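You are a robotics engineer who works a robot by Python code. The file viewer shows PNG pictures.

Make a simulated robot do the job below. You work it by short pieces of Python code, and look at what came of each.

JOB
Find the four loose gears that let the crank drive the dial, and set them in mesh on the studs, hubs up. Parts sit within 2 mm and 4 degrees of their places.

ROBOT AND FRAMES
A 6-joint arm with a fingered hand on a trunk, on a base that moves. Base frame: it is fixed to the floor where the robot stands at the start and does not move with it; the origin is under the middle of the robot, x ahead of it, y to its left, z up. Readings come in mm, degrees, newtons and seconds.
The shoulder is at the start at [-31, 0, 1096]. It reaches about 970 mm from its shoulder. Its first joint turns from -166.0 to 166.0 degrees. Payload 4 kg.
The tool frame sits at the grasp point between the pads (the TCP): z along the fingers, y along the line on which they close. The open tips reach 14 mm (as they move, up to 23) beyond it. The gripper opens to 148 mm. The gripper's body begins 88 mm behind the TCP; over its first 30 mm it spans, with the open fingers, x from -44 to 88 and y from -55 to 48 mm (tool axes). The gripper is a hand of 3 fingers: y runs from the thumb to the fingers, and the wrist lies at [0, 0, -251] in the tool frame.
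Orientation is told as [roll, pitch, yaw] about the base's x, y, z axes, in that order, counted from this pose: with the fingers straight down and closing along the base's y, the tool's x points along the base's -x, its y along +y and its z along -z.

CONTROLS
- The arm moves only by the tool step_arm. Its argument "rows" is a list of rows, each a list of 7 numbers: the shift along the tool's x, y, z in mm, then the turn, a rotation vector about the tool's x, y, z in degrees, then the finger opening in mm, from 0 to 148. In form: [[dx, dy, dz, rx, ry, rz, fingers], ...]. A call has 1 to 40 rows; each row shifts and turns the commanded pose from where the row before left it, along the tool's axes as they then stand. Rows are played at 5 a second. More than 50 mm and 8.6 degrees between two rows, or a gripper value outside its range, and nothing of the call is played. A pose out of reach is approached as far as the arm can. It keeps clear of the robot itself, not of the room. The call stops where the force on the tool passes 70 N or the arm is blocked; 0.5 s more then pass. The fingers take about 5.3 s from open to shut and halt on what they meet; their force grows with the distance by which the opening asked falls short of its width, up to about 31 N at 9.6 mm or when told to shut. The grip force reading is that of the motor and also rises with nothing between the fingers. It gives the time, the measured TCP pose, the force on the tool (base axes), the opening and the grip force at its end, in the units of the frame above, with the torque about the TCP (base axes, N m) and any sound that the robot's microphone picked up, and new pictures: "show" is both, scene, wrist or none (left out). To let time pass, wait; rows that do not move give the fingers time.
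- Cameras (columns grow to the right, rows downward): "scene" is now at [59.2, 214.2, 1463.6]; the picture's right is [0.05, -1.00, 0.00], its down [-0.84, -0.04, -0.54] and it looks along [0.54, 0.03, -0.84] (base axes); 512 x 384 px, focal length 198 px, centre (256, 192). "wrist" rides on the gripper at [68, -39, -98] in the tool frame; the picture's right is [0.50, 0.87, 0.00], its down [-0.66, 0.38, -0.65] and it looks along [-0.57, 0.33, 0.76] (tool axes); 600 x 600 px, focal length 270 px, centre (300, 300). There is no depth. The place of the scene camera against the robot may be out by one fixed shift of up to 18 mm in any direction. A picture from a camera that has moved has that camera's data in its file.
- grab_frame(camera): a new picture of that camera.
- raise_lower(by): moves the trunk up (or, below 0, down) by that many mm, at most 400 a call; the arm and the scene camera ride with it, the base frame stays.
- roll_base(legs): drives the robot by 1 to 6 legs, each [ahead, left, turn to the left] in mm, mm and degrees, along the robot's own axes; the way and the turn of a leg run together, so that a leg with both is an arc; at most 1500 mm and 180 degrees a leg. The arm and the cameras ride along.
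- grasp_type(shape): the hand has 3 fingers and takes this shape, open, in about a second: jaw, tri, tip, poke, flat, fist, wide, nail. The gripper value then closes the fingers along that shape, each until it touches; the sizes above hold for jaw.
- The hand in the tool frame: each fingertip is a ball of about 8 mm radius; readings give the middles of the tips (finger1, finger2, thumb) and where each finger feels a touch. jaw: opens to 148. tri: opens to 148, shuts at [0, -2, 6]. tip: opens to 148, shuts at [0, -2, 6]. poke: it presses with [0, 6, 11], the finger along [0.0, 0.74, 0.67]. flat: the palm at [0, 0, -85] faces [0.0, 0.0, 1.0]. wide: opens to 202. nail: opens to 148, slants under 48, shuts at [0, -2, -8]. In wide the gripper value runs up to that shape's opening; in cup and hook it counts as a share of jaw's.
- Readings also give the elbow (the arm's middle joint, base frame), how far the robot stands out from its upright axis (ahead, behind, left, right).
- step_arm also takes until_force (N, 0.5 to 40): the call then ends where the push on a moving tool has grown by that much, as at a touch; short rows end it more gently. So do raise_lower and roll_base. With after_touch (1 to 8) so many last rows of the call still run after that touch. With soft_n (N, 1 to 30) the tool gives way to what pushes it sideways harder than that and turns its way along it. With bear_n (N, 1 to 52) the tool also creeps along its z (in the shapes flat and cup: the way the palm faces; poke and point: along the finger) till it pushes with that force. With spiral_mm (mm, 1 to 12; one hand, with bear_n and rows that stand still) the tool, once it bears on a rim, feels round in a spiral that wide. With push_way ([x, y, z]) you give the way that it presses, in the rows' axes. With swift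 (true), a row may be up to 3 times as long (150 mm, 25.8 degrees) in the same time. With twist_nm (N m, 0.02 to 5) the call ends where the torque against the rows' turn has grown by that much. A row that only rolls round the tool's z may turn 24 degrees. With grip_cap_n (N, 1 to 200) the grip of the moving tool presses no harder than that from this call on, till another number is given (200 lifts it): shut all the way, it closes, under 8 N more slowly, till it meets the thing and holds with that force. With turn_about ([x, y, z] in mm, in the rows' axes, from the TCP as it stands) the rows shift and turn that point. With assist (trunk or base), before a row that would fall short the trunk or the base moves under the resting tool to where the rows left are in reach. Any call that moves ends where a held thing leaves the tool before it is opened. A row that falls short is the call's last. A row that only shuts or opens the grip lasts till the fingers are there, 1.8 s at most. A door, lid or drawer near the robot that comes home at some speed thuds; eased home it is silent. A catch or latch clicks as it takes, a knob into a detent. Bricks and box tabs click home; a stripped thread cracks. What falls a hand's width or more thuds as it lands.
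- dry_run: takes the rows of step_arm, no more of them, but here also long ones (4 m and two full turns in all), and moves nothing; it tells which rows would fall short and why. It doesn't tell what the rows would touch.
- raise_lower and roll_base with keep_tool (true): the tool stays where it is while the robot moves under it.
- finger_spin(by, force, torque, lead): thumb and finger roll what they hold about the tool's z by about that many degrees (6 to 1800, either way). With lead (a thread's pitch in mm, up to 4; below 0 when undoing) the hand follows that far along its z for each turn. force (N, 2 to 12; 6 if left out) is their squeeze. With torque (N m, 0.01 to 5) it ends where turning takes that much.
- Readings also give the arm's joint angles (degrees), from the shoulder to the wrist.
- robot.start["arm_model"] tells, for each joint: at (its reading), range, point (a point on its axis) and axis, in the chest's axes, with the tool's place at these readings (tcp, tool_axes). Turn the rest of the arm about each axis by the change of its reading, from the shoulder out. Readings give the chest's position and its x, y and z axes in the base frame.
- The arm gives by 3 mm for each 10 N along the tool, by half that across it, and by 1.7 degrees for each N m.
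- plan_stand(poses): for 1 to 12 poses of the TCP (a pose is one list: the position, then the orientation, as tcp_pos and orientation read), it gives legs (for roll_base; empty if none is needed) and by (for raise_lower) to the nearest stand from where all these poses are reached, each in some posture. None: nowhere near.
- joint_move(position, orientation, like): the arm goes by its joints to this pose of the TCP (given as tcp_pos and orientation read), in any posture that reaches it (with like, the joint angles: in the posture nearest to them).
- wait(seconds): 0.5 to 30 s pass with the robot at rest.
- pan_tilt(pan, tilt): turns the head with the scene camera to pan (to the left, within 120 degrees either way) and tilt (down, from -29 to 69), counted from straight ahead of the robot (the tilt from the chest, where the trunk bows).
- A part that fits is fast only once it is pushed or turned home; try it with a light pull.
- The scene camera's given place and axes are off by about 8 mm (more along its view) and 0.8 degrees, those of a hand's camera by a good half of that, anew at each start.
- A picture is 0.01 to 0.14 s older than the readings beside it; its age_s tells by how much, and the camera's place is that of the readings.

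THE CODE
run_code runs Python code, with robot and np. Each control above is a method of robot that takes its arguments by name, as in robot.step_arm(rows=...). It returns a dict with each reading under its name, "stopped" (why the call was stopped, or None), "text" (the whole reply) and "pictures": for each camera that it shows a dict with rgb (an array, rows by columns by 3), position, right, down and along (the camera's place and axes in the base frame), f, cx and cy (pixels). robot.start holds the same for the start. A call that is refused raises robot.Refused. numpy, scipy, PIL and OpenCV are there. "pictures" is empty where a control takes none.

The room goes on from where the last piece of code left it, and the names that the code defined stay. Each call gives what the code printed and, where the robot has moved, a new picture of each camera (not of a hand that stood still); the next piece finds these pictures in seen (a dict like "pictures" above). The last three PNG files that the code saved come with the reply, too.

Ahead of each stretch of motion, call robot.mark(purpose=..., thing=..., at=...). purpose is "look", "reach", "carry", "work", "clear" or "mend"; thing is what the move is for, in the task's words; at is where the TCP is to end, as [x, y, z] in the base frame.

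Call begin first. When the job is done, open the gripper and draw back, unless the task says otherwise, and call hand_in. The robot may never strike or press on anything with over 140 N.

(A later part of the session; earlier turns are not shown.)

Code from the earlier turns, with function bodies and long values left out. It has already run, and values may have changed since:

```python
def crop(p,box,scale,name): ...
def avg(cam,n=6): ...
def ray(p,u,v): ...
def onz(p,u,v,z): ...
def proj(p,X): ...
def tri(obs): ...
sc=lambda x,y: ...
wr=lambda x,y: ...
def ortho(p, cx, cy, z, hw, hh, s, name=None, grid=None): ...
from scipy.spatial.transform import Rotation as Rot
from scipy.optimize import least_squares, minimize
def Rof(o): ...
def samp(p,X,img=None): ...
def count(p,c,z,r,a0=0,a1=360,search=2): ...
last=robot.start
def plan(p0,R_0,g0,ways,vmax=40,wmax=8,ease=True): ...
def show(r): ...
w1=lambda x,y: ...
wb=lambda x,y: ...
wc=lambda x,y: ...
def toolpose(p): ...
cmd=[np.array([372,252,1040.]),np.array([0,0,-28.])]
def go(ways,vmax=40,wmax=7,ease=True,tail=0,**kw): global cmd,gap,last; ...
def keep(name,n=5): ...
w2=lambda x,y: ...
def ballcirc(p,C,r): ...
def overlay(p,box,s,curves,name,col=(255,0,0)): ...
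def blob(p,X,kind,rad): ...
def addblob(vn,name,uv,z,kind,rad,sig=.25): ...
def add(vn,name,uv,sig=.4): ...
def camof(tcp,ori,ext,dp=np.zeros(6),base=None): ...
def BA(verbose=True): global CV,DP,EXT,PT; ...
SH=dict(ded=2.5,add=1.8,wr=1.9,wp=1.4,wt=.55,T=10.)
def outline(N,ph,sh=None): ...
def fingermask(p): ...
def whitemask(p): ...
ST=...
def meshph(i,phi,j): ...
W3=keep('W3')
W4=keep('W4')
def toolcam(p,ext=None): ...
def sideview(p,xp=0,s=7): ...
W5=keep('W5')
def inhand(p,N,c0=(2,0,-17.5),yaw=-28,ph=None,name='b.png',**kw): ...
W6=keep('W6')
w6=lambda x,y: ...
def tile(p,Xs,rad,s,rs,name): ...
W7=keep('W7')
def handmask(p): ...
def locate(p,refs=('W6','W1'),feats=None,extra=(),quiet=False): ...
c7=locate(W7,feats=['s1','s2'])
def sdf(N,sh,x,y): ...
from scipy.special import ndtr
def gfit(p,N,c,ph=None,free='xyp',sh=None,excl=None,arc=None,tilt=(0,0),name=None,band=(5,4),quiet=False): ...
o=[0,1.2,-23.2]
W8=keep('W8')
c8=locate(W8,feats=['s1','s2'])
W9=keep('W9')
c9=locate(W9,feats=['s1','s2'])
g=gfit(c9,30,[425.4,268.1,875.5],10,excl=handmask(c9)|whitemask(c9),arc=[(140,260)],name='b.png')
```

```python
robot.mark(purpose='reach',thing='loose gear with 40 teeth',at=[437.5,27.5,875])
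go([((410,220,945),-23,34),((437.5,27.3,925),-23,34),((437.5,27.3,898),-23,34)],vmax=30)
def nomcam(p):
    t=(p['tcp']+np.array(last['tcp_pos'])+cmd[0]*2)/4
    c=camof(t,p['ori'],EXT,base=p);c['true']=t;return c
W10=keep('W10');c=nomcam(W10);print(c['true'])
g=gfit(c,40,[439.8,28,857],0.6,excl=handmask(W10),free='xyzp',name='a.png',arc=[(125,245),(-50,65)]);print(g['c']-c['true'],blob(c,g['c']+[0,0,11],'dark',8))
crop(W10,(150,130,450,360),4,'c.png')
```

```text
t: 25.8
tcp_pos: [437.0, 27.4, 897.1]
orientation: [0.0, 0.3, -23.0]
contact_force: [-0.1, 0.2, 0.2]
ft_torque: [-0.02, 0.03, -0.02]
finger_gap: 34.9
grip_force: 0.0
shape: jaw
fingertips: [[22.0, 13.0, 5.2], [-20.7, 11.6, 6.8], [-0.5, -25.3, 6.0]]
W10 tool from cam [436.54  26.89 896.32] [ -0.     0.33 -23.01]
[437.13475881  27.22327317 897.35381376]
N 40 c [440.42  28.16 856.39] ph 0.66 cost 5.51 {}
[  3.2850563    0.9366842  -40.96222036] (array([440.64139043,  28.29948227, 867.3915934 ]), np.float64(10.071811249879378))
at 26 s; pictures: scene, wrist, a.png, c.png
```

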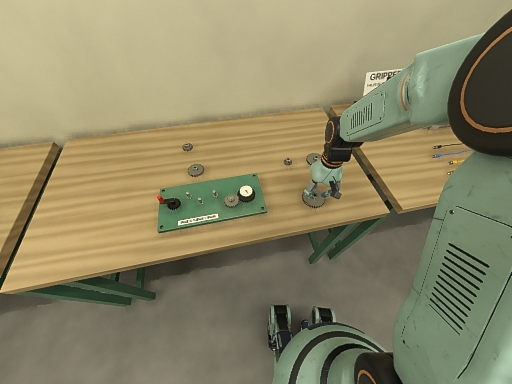

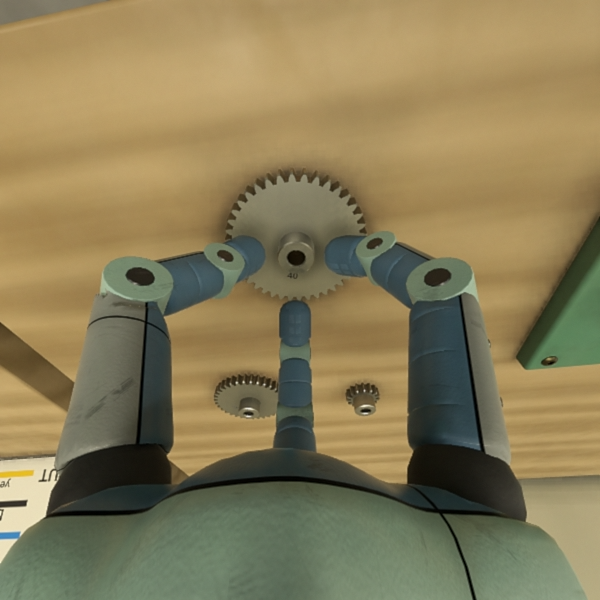

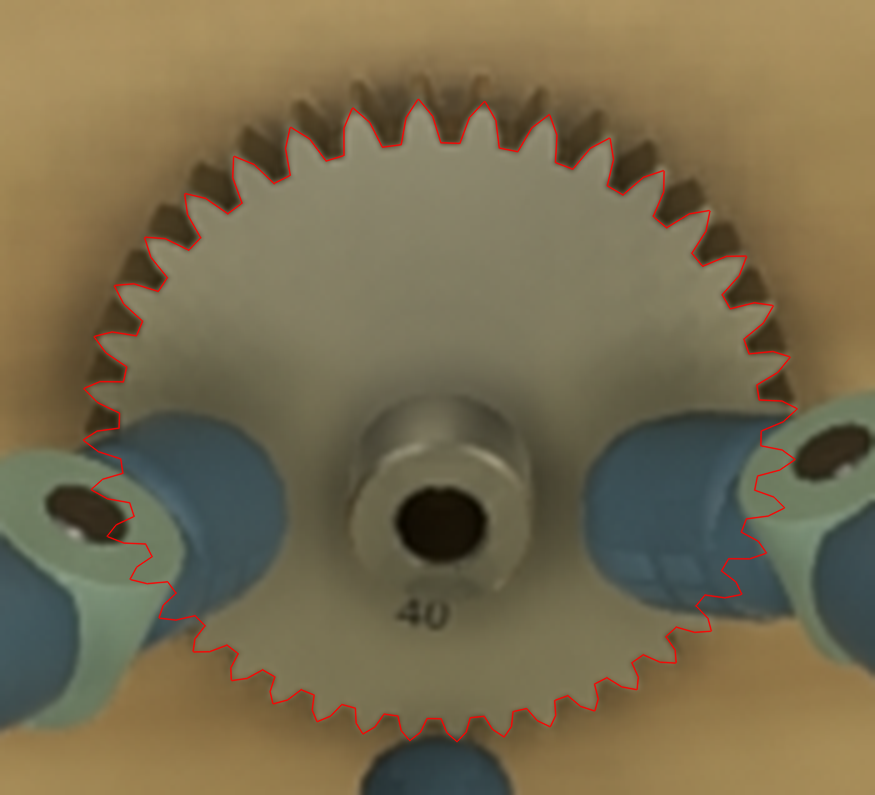

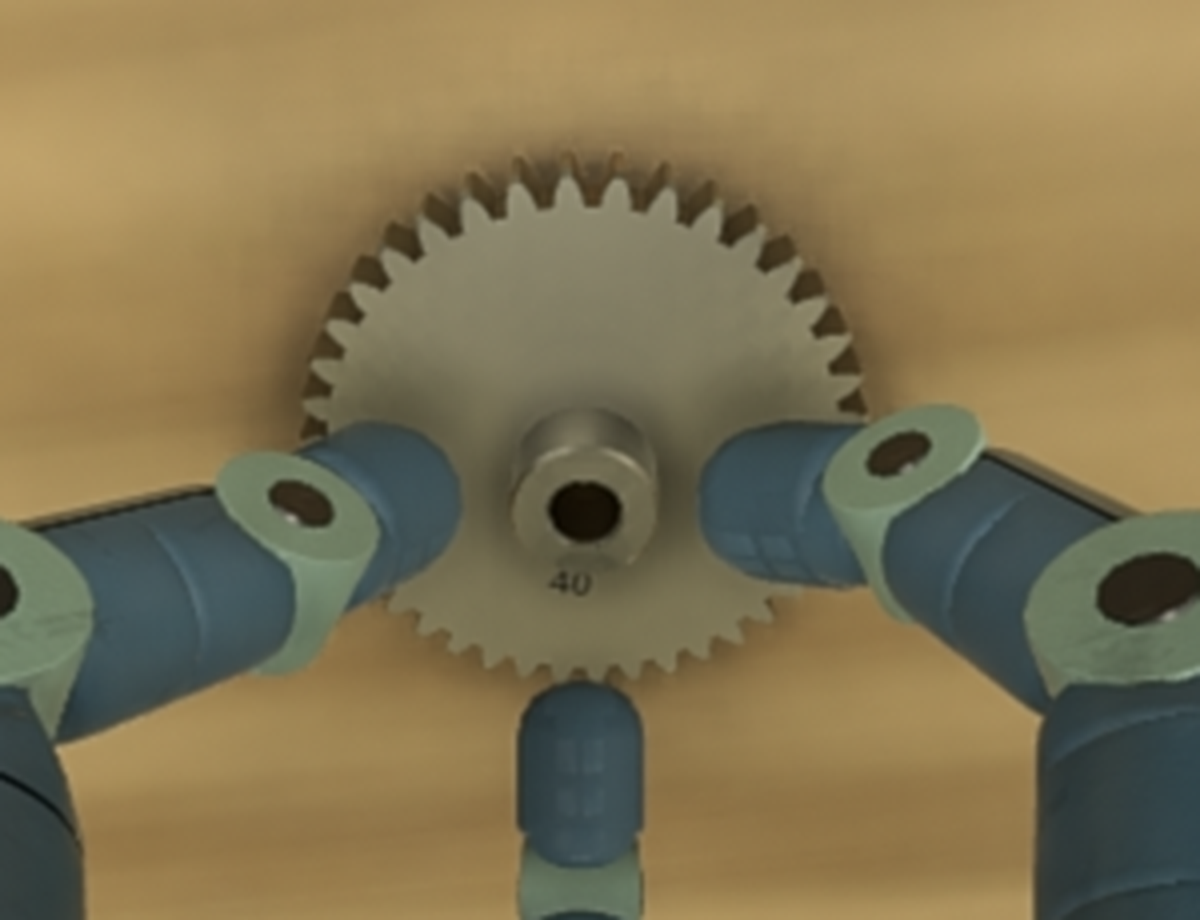

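```python
c10=c
gD=gfit(c10,15,[603.4,114.8,856.8],excl=handmask(W10),arc=[(90,300)]);gC=gfit(c10,35,[621.5,2.3,856.8],excl=handmask(W10),arc=[(140,340)])
go([((438.1,28.1,875.2),[0,-.1,-23],29)],vmax=7)
go([((438.1,28.1,874.6),[0,-.1,-23],13)],vmax=.15,ease=False,tail=2)
W11=keep('W11');g=inhand(W11,40,yaw=-23,excl=handmask(W11))
crop(W11,(150,130,450,360),4,'c.png')
```

```text
N 15 c [603.09 115.   856.8 ] ph 0.32 cost 11.69 {}
N 35 c [621.01   2.18 856.8 ] ph 4.96 cost 11.28 {}
t: 27.1
tcp_pos: [438.2, 27.7, 875.4]
orientation: [0.1, -0.1, -23.1]
contact_force: [0.1, -0.4, 1.4]
ft_torque: [-0.04, -0.01, 0.0]
finger_gap: 28.7
grip_force: 0.1
shape: jaw
fingertips: [[19.1, 11.3, 6.7], [-19.0, 11.5, 6.7], [0.3, -21.5, 6.7]]
touch: [-, [-19.0, 9.1, 14.7], [2.6, -23.1, 15.6]]
t: 29.0
tcp_pos: [438.0, 28.3, 872.3]
orientation: [0.0, -0.2, -22.9]
contact_force: [0.4, -0.5, 0.9]
mean force: [0.09, -0.33, -0.05]
ft_torque: [-0.01, 0.02, 0.04]
finger_gap: 25.2
grip_force: 29.9
shape: jaw
fingertips: [[13.2, 6.8, 3.4], [-12.7, 7.9, 3.1], [-0.4, -15.4, 3.0]]
touch: [[9.3, 4.8, 3.3], [-8.7, 4.7, 2.9], [0.8, -10.8, 3.4]]
W11 tool from cam [436.82  27.51 872.15] [  0.05  -0.27 -22.98]
N 40 c [  2.88  -0.06 -17.5 ] ph 7.77 cost 5.65 {}
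N 40 c [  2.54  -0.07 -16.77] ph 7.77 cost 5.05 {}
N 40 c [  2.52  -0.09 -16.86] ph 7.70 cost 5.07 {'a': -0.25, 'b': 0.28}
bore (array([ 2.81499303,  0.03671021, -5.77156534]), np.float64(9.853147481188747))
at 29 s; pictures: scene, wrist, b.png, c.png
```

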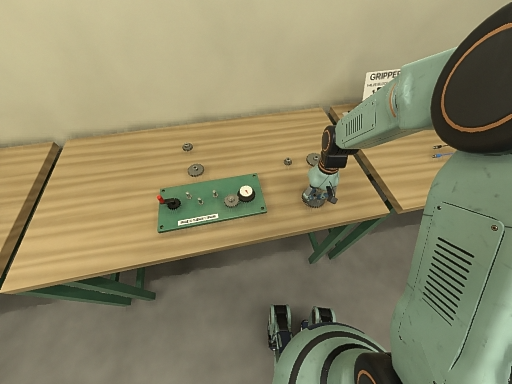

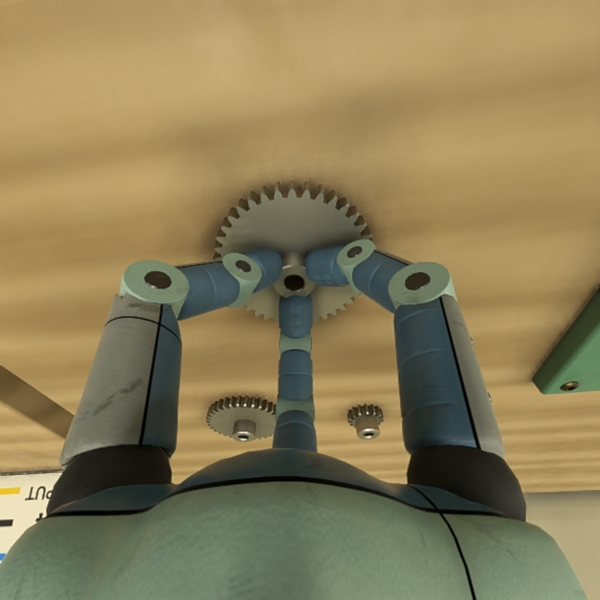

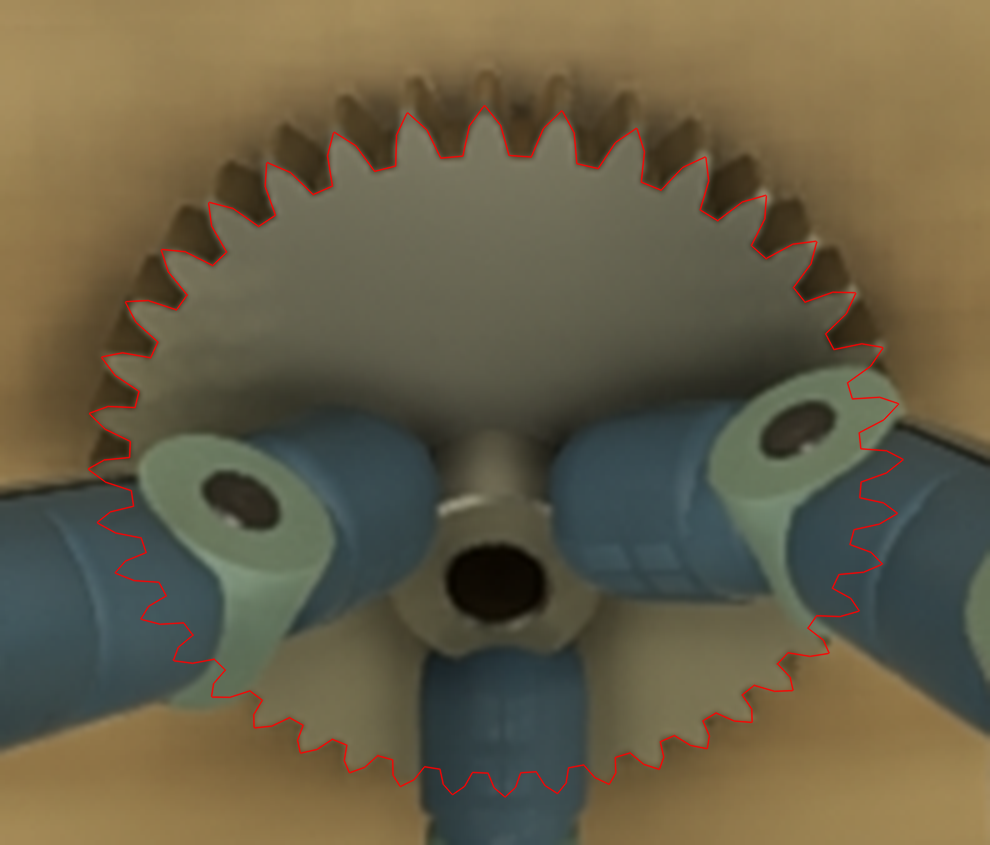

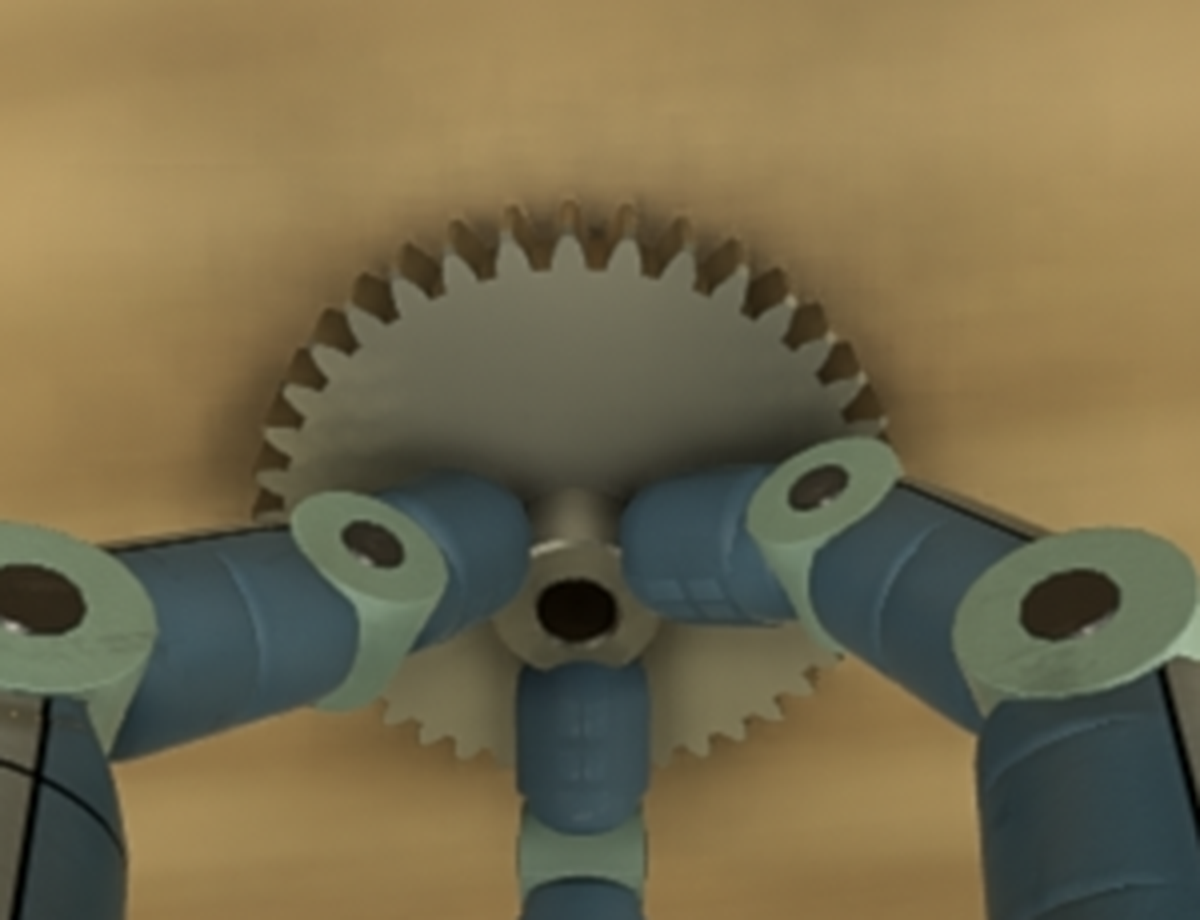

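```python
ST.update({k:PT[k][:2] for k in('s1','s2','s3','s4')});ST['dial']=np.array([425.3,268.1])
print(meshph('s4',9.0,'s3'))
robot.mark(purpose='carry',thing='gear with 40 teeth, to the third stud from the crank',at=[416.5,377,893])
go([((438.1,28.1,880),-23,13),((438.1,30,895),-23,13)],vmax=7,ease=False)
assert last['stopped'] is None and last['contact_force'][2]<-2
go([((436,65,940),-23,13),((428,200,958),-24,13),((416.8,365,950),-24.9,13),((416.8,377,938),-24.9,13),((416.8,377,926),-24.9,13)],vmax=26)
W12=keep('W12');c12=locate(W12,feats=['s1','s2'])
g=inhand(W12,40,yaw=-23,ph=7.7,excl=handmask(W12),arc=[(125,235),(-40,60)])
g=gfit(c12,40,c12['true']+[2.6,0,-16.8],5.9,excl=handmask(W12),free='xypab',arc=[(125,235),(-40,60)]);print(blob(c12,g['c']+[0,0,11],'dark',8))
g=gfit(c12,25,[397.25,315.6,875.5],9,excl=handmask(W12),free='xyp',name='a.png',arc=[(120,290)])
crop(W12,(100,130,600,400),2.8,'c.png')
```

```text
5.879420505496569
t: 30.1
tcp_pos: [439.0, 31.2, 895.0]
orientation: [0.3, -0.1, -23.0]
contact_force: [0.3, -0.2, -3.4]
ft_torque: [-0.02, -0.03, 0.0]
finger_gap: 24.6
grip_force: 30.8
shape: jaw
fingertips: [[11.6, 8.3, 2.9], [-14.5, 6.6, 4.2], [-0.4, -15.4, 3.0]]
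touch: [[8.5, 5.9, 2.5], [-10.1, 3.7, 3.4], [-0.9, -10.9, 3.4]]
t: 33.9
tcp_pos: [417.7, 376.7, 925.1]
orientation: [0.1, 0.0, -25.1]
contact_force: [0.2, -0.6, -4.1]
ft_torque: [0.04, 0.0, 0.0]
finger_gap: 24.6
grip_force: 30.6
shape: jaw
fingertips: [[13.3, 5.7, 3.6], [-12.2, 7.9, 2.4], [-0.4, -15.4, 3.0]]
touch: [[9.0, 5.8, 4.0], [-7.7, 5.4, 3.4], [0.5, -10.6, 2.3]]
W12 tool from cam [416.7  377.99 924.34] [ 4.000e-02 -1.000e-02 -2.504e+01]
true tcp [416.95 377.18 924.37] yaw -25.09 cmd [416.8 377.  926. ] {'L0': [0.2, -0.0], 'L1': [0.1, 0.0], 'L2': [-0.0, -0.1], 'scFL': [0.3, 0.2], 's1': [-0.8, 0.1], 's2': [-0.3, -0.1]}
N 40 c [ 2.09e+00 -1.00e-02 -1.75e+01] ph 0.73 cost 6.10 {}
N 40 c [ 2.150e+00 -1.000e-02 -1.765e+01] ph 0.73 cost 6.10 {}
N 40 c [  2.2   -0.11 -17.19] ph 0.41 cost 5.63 {'a': -1.17, 'b': -1.15}
bore (array([ 2.41656495,  0.26756415, -6.64570263]), np.float64(10.02925341359355))
N 40 c [418.96 377.01 907.57] ph 7.27 cost 5.56 {'a': -1.27, 'b': -1.18}
(array([418.75120019, 377.33899259, 918.56927475]), np.float64(9.965574970333758))
N 25 c [397.12 315.65 875.5 ] ph 8.95 cost 7.32 {}
at 34 s; pictures: scene, wrist, b.png, a.png, c.png
```

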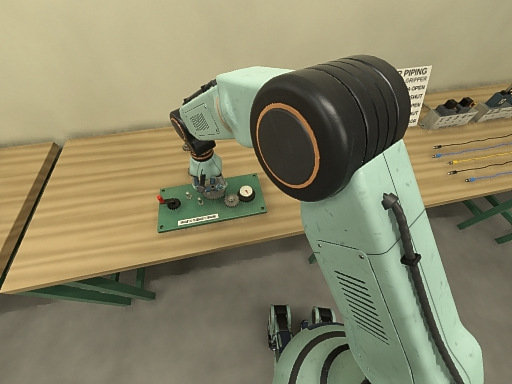

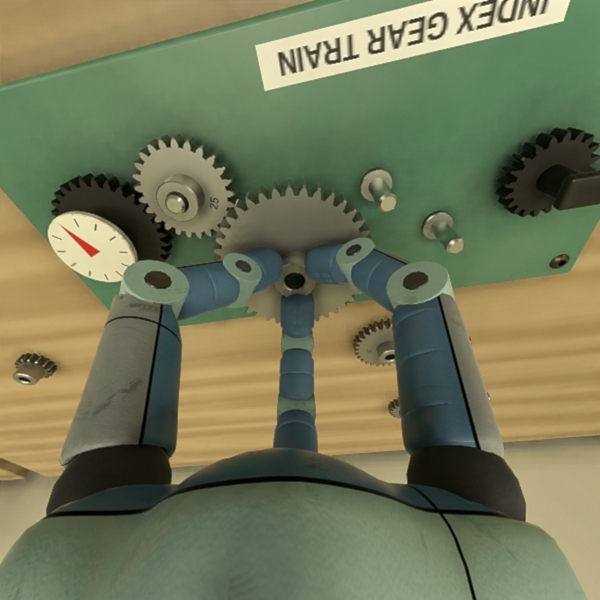

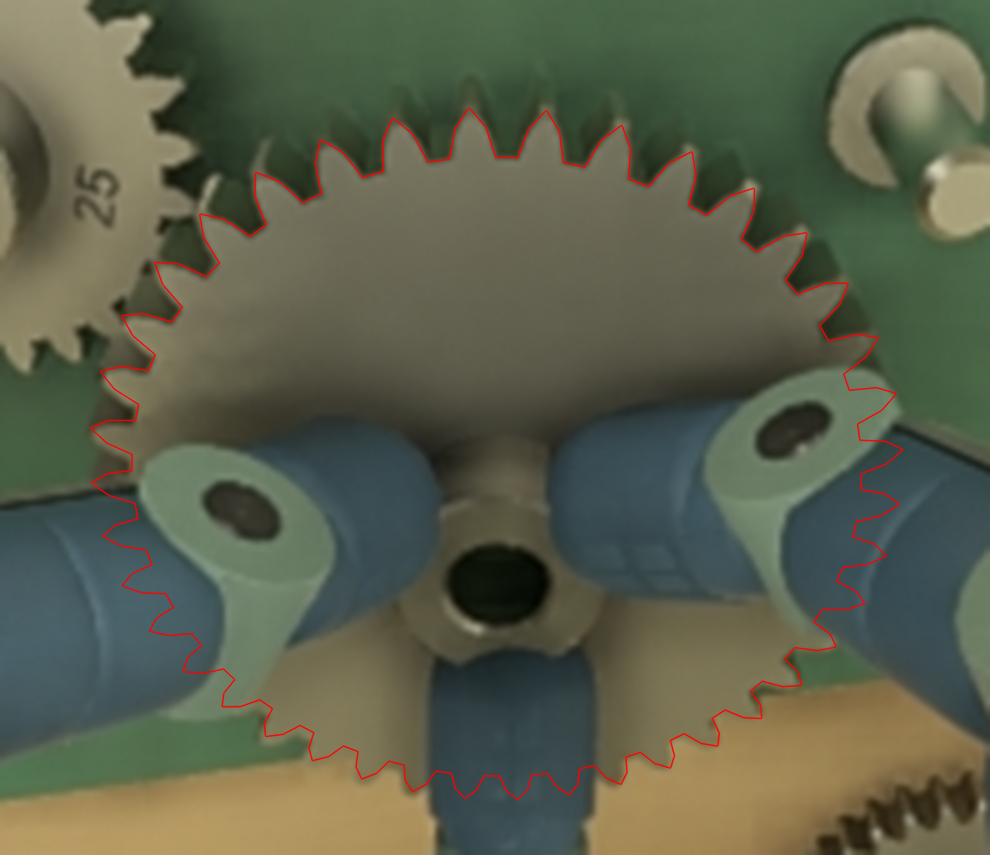

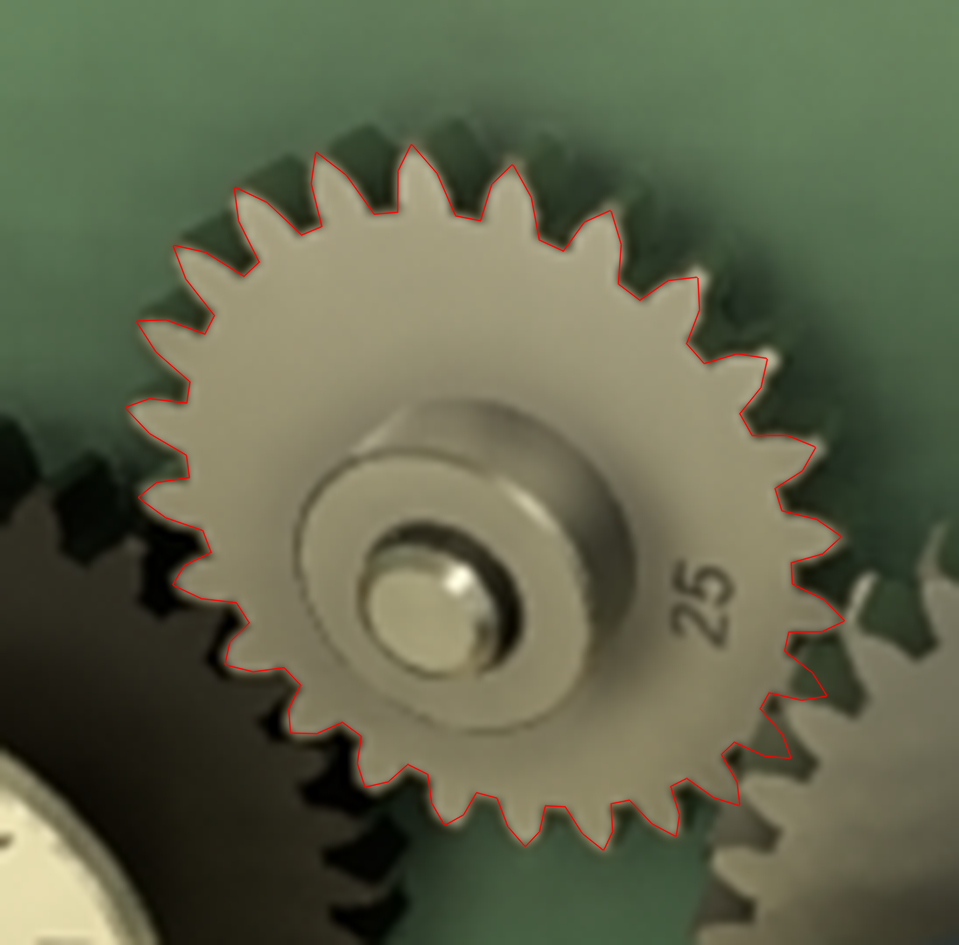

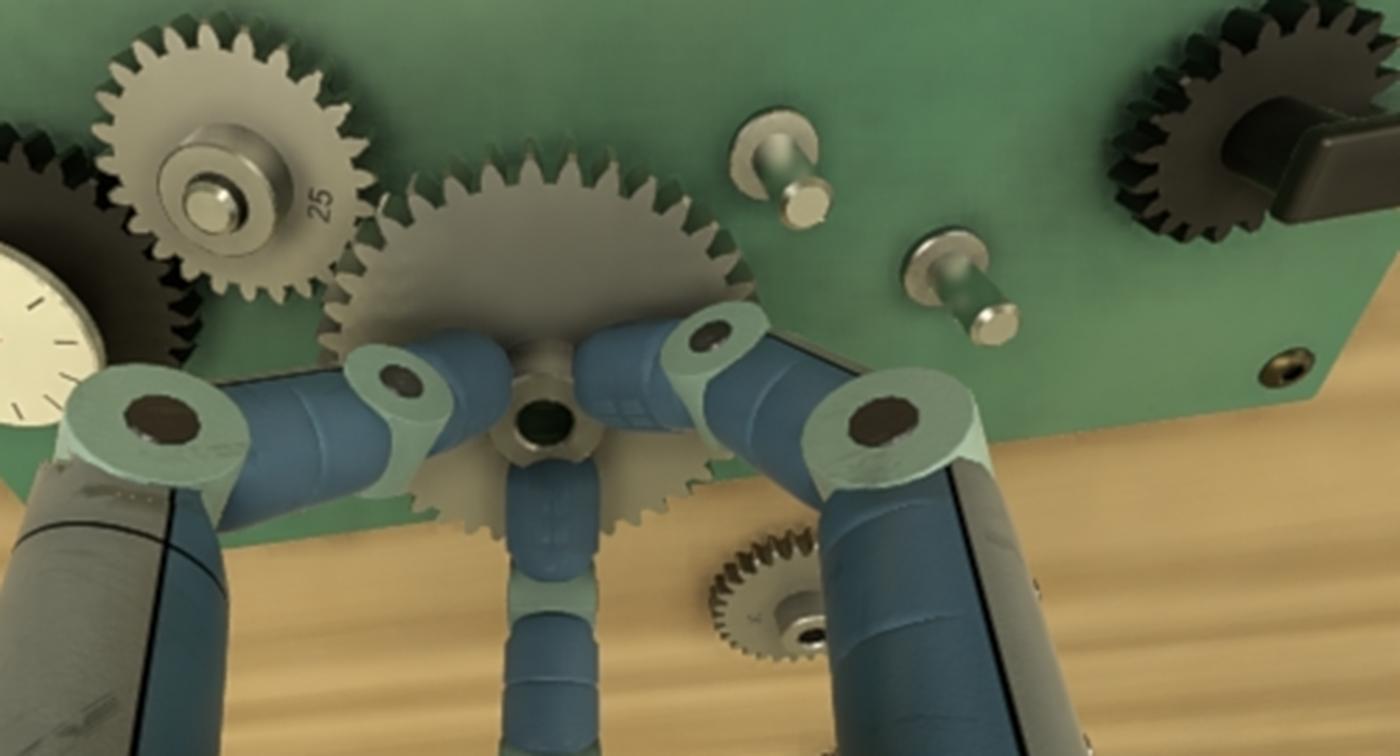

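```python
gK=gfit(c12,20,[372.8,509.5,875.5],15.5,arc=[(130,375)])
o=[1,1,-26.35]
go([((416.35,376.4,922.5),o,13),((416.35,376.4,891.5),o,13)],vmax=1.7,ease=False,until_force=6)
W13=keep('W13');c13=locate(W13,feats=['s1','s2'])
g=gfit(c13,40,c13['true']+[2,0,-17],5.9,excl=handmask(W13),free='xyzpab',arc=[(125,235),(-40,60)])
crop(W13,(100,130,500,400),3.2,'c.png')
```

```text
N 20 c [372.25 508.86 875.5 ] ph 15.54 cost 5.35 {}
t: 38.0
tcp_pos: [416.9, 376.7, 901.2]
orientation: [1.0, 0.7, -26.2]
contact_force: [-0.7, -1.3, -2.8]
ft_torque: [-0.06, -0.01, 0.01]
finger_gap: 24.7
grip_force: 31.0
shape: jaw
fingertips: [[12.1, 7.5, 2.6], [-13.3, 7.9, 4.1], [-0.4, -15.4, 3.0]]
touch: [[8.0, 5.4, 3.0], [-8.7, 4.3, 3.9], [1.1, -10.6, 2.2]]
stopped in row 18: the force on the tool changed by as much as was asked; the commanded pose now lies on the row's line, as far along as the tool got
W13 tool from cam [416.45 376.7  901.53] [  0.94   0.88 -26.36]
true tcp [416.1  376.93 900.55] yaw -26.47 cmd [416.35 376.4  891.5 ] {'L0': [0.2, -0.0], 'L1': [0.1, -0.1], 's1': [-0.2, -0.0], 's2': [-0.1, 0.2]}
N 40 c [418.69 376.51 883.63] ph 1.58 cost 5.36 {'a': -2.42, 'b': 0.95}
at 38 s; pictures: scene, wrist, c.png
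```

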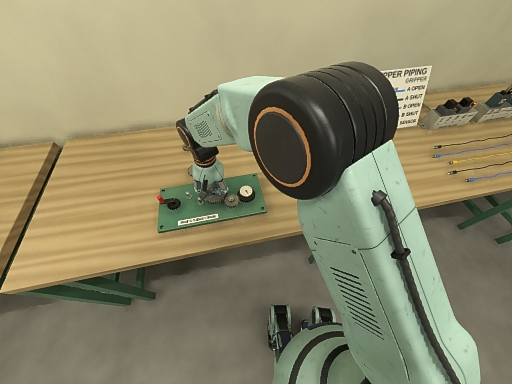

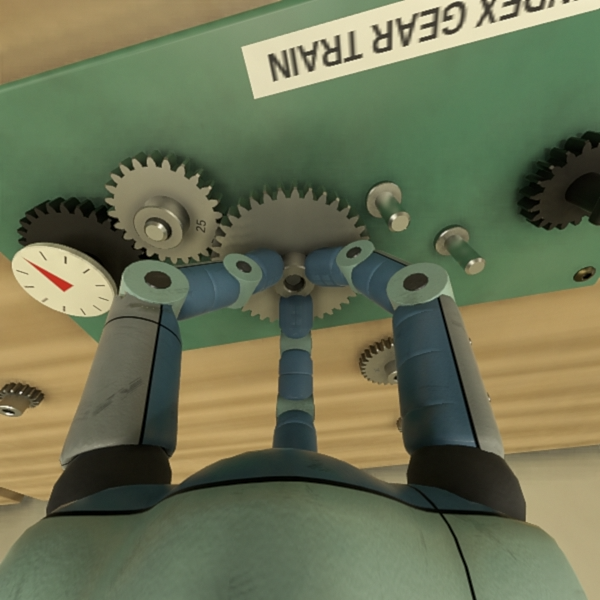

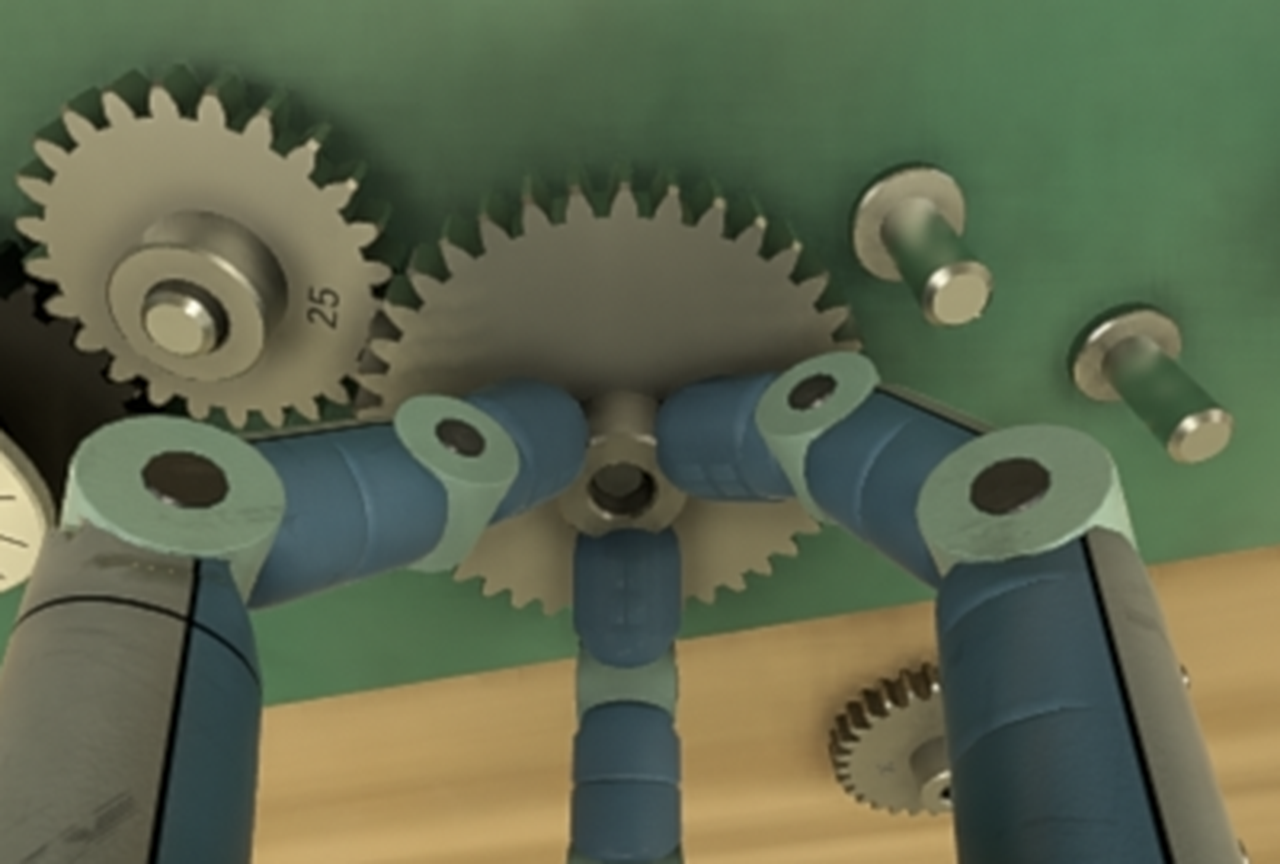

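```python
g4=gfit(c13,25,[397.25,315.6,875.5],9,excl=handmask(W13),free='xyp',arc=[(120,290)])
cmd[0][2]=901.5
robot.mark(purpose='work',thing='gear with 40 teeth, twist it into mesh',at=[416.4,376.4,893])
o=[1,.6,-22.1]
go([((416.2,376.4,903.5),o,13)],wmax=1.5,ease=False)
W14=keep('W14');c14=locate(W14,feats=['s1','s2'])
g=gfit(c14,40,c14['true']+[2.5,-.4,-17],excl=handmask(W14),free='xyzpab',arc=[(125,235),(-40,60)])
g4=gfit(c14,25,[397.25,315.6,875.5],9,excl=handmask(W14),free='xyp',arc=[(120,290)]);print(meshph('s4',g4['p'],'s3'))
crop(W14,(100,130,500,400),3.2,'c.png')
```

```text
N 25 c [397.17 315.01 875.5 ] ph 8.97 cost 9.86 {}
t: 38.8
tcp_pos: [416.2, 377.6, 902.8]
orientation: [0.9, 0.7, -22.4]
contact_force: [2.3, -1.7, -3.9]
ft_torque: [0.01, -0.03, 0.04]
finger_gap: 24.7
grip_force: 30.5
shape: jaw
fingertips: [[12.4, 8.3, 2.4], [-13.3, 7.9, 4.1], [-0.4, -15.4, 3.0]]
touch: [[8.0, 5.8, 2.8], [-9.5, 4.9, 4.3], [0.3, -10.1, 3.5]]
W14 tool from cam [415.02 377.99 901.71] [  0.89   0.78 -22.51]
true tcp [415.46 376.81 902.37] yaw -22.53 cmd [416.2 376.4 903.5] {'L0': [0.2, -0.1], 'L1': [0.1, -0.0], 'L2': [-0.1, -0.0], 'scFL': [0.1, 0.2], 's2': [-0.4, 0.1]}
N 40 c [418.39 376.7  885.24] ph 4.25 cost 5.36 {'a': -0.3, 'b': 0.3}
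N 25 c [397.02 315.08 875.5 ] ph 8.76 cost 6.97 {}
6.029090768565879
at 39 s; pictures: scene, wrist, c.png
```

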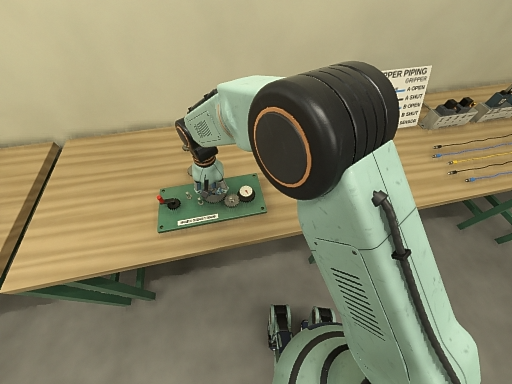

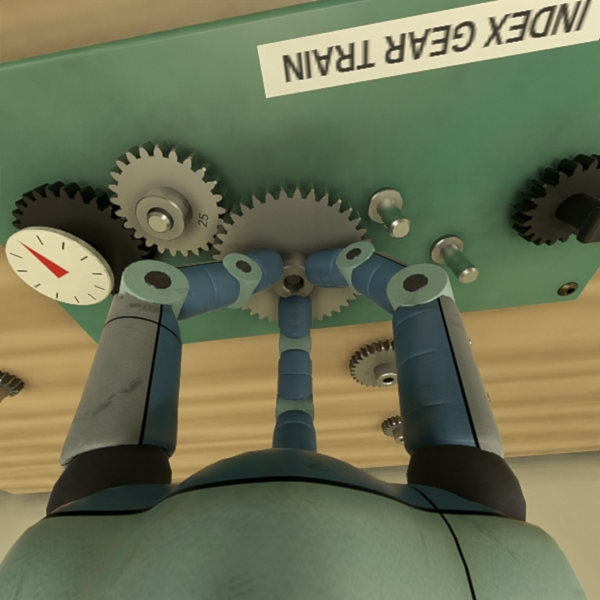

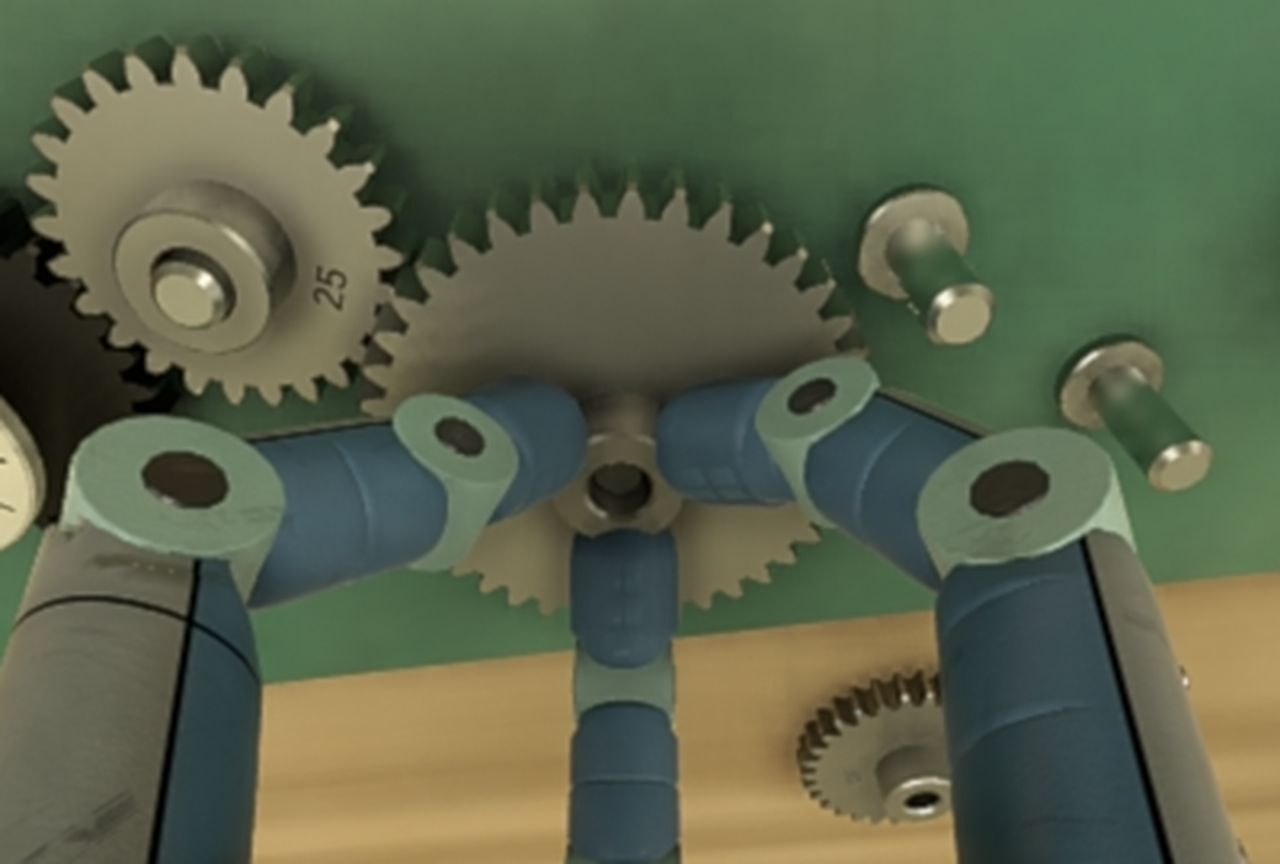

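```python
o=[1,.6,-19.9]
go([((416.55,376.15,903.2),[1,.6,-20.1],13),((416.55,376.15,900.5),o,13),((416.55,376.15,891.5),o,13)],vmax=1.6,wmax=2,ease=False,until_force=6)
W15=keep('W15');c15=locate(W15,feats=['s1','s2'])
g=gfit(c15,40,c15['true']+[2.5,-.4,-17],excl=handmask(W15),free='xyzpab',arc=[(125,235),(-40,60)])
g4=gfit(c15,25,[397.25,315.6,875.5],9,excl=handmask(W15),free='xyp',arc=[(120,290)]);print(meshph('s4',g4['p'],'s3'))
crop(W15,(100,130,500,400),3.2,'c.png')
```

```text
t: 40.8
tcp_pos: [417.3, 375.8, 892.0]
orientation: [0.9, 0.8, -20.2]
contact_force: [-0.5, -1.4, 0.1]
ft_torque: [-0.04, 0.03, -0.02]
finger_gap: 24.7
grip_force: 30.7
shape: jaw
fingertips: [[11.7, 7.1, 3.0], [-13.3, 7.9, 4.1], [-0.4, -15.4, 3.0]]
touch: [[7.4, 5.5, 3.0], [-9.0, 4.9, 4.1], [-0.5, -9.8, 3.2]]
W15 tool from cam [415.08 376.97 893.73] [  0.77   0.6  -20.19]
true tcp [415.65 376.73 893.52] yaw -20.17 cmd [416.55 376.15 891.5 ] {'L0': [0.3, -0.0], 'L1': [-0.0, -0.1], 'L2': [-0.4, 0.0], 'scFL': [0.1, 0.1]}
N 40 c [418.36 376.73 876.86] ph 6.84 cost 5.14 {'a': -0.26, 'b': 0.15}
N 25 c [397.37 314.7  875.5 ] ph 8.34 cost 7.97 {}
6.292546198069886
at 41 s; pictures: scene, wrist, c.png
```

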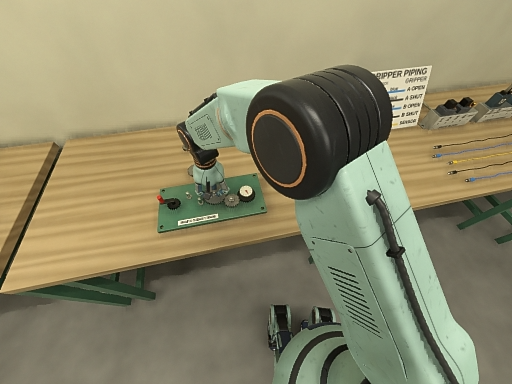

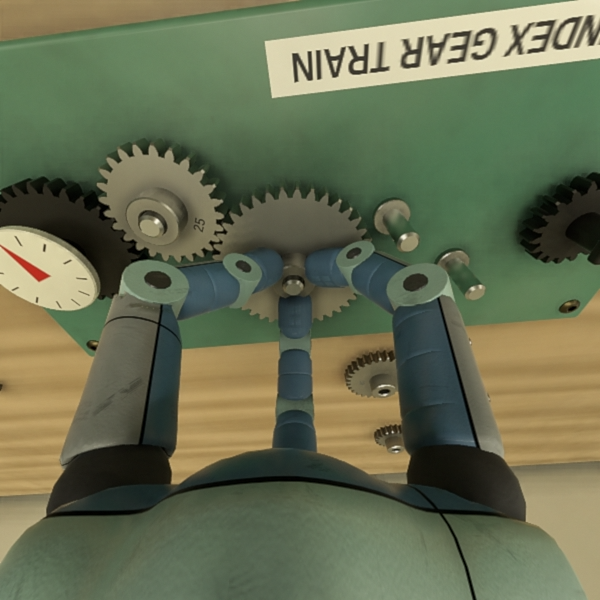

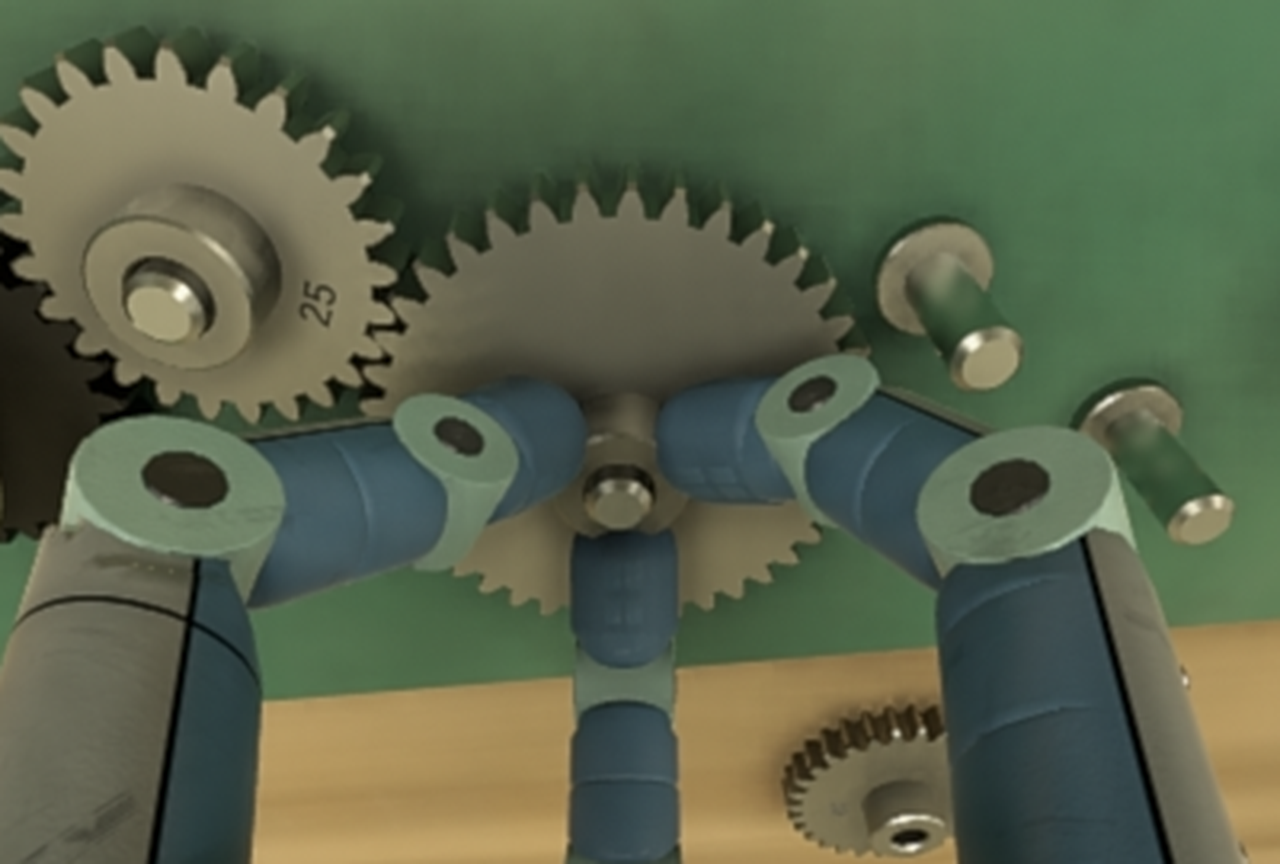

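```python
ST['crank']=np.array([372.4,508.7])
p1=meshph('crank',15.5,'s1');p2=meshph('s1',p1,'s2');print(p1,p2,meshph('s2',p2,'s3'))
o=[1,.6,-21.2]
go([((416.55,376.15,891.5),o,13)],wmax=.7,ease=False)
robot.mark(purpose='clear',thing='gear with 40 teeth',at=[420,370,938])
go([((416.55,376.15,893),o,24),((416.55,376.15,895.5),o,34)],vmax=1.1,ease=False,tail=1)
go([((416.55,376.15,915),[0,0,-22],34),((422,366,938),-23,34)],vmax=16)
W16=keep('W16');c16=locate(W16,feats=['s1','s2'])
g3=gfit(c16,40,[418.5,376.6,876.4],excl=handmask(W16),free='xyp',arc=[(125,225),(-30,60)],name='a.png')
g4=gfit(c16,25,[397.25,315.6,876.4],9,excl=handmask(W16),free='xyp',arc=[(110,280)]);print(meshph('s4',g4['p'],'s3'))
gK=gfit(c16,20,[372.4,508.7,876.4],15.5,arc=[(130,375)])
crop(W16,(50,100,600,360),2.5,'c.png')
```

```text
5.527280320909284 11.849638197047994 5.746903791351727
t: 41.4
tcp_pos: [417.3, 375.8, 892.1]
orientation: [0.9, 0.6, -21.2]
contact_force: [0.8, -0.6, -1.2]
ft_torque: [-0.03, 0.01, -0.02]
finger_gap: 24.7
grip_force: 31.1
shape: jaw
fingertips: [[11.7, 7.1, 3.0], [-12.6, 7.9, 2.9], [-0.4, -15.4, 3.0]]
touch: [[8.0, 5.2, 2.9], [-7.9, 5.5, 2.7], [0.4, -10.5, 2.6]]
t: 42.9
tcp_pos: [416.1, 377.6, 896.5]
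orientation: [0.8, 0.6, -21.2]
contact_force: [0.4, 0.1, 0.8]
ft_torque: [-0.02, -0.03, -0.01]
finger_gap: 32.1
grip_force: 0.1
shape: jaw
fingertips: [[17.0, 10.5, 3.6], [-16.9, 10.2, 4.0], [0.7, -20.1, 3.9]]
t: 44.2
tcp_pos: [420.8, 366.1, 939.0]
orientation: [0.2, 0.2, -23.1]
contact_force: [-1.3, 0.4, -0.5]
ft_torque: [0.01, -0.01, 0.02]
finger_gap: 35.2
grip_force: 0.1
shape: jaw
fingertips: [[20.4, 13.0, 5.9], [-22.3, 12.1, 6.0], [0.1, -23.3, 4.3]]
W16 tool from cam [419.29 366.04 939.42] [-2.000e-02  6.000e-02 -2.319e+01]
true tcp [420.2  366.87 938.59] yaw -23.18 cmd [422. 366. 938.] {'L0': [0.2, 0.1], 'L1': [0.1, 0.1], 'L2': [-0.0, 0.0], 'scFL': [0.7, 0.1], 's1': [-0.6, -0.0], 's2': [-0.1, -0.3]}
N 40 c [418.29 376.63 876.4 ] ph 6.84 cost 5.15 {}
N 25 c [396.78 315.19 876.4 ] ph 8.20 cost 6.76 {}
6.381269807945046
N 20 c [372.21 507.95 876.4 ] ph 15.52 cost 4.57 {}
at 44 s; pictures: scene, wrist, a.png, c.png
```

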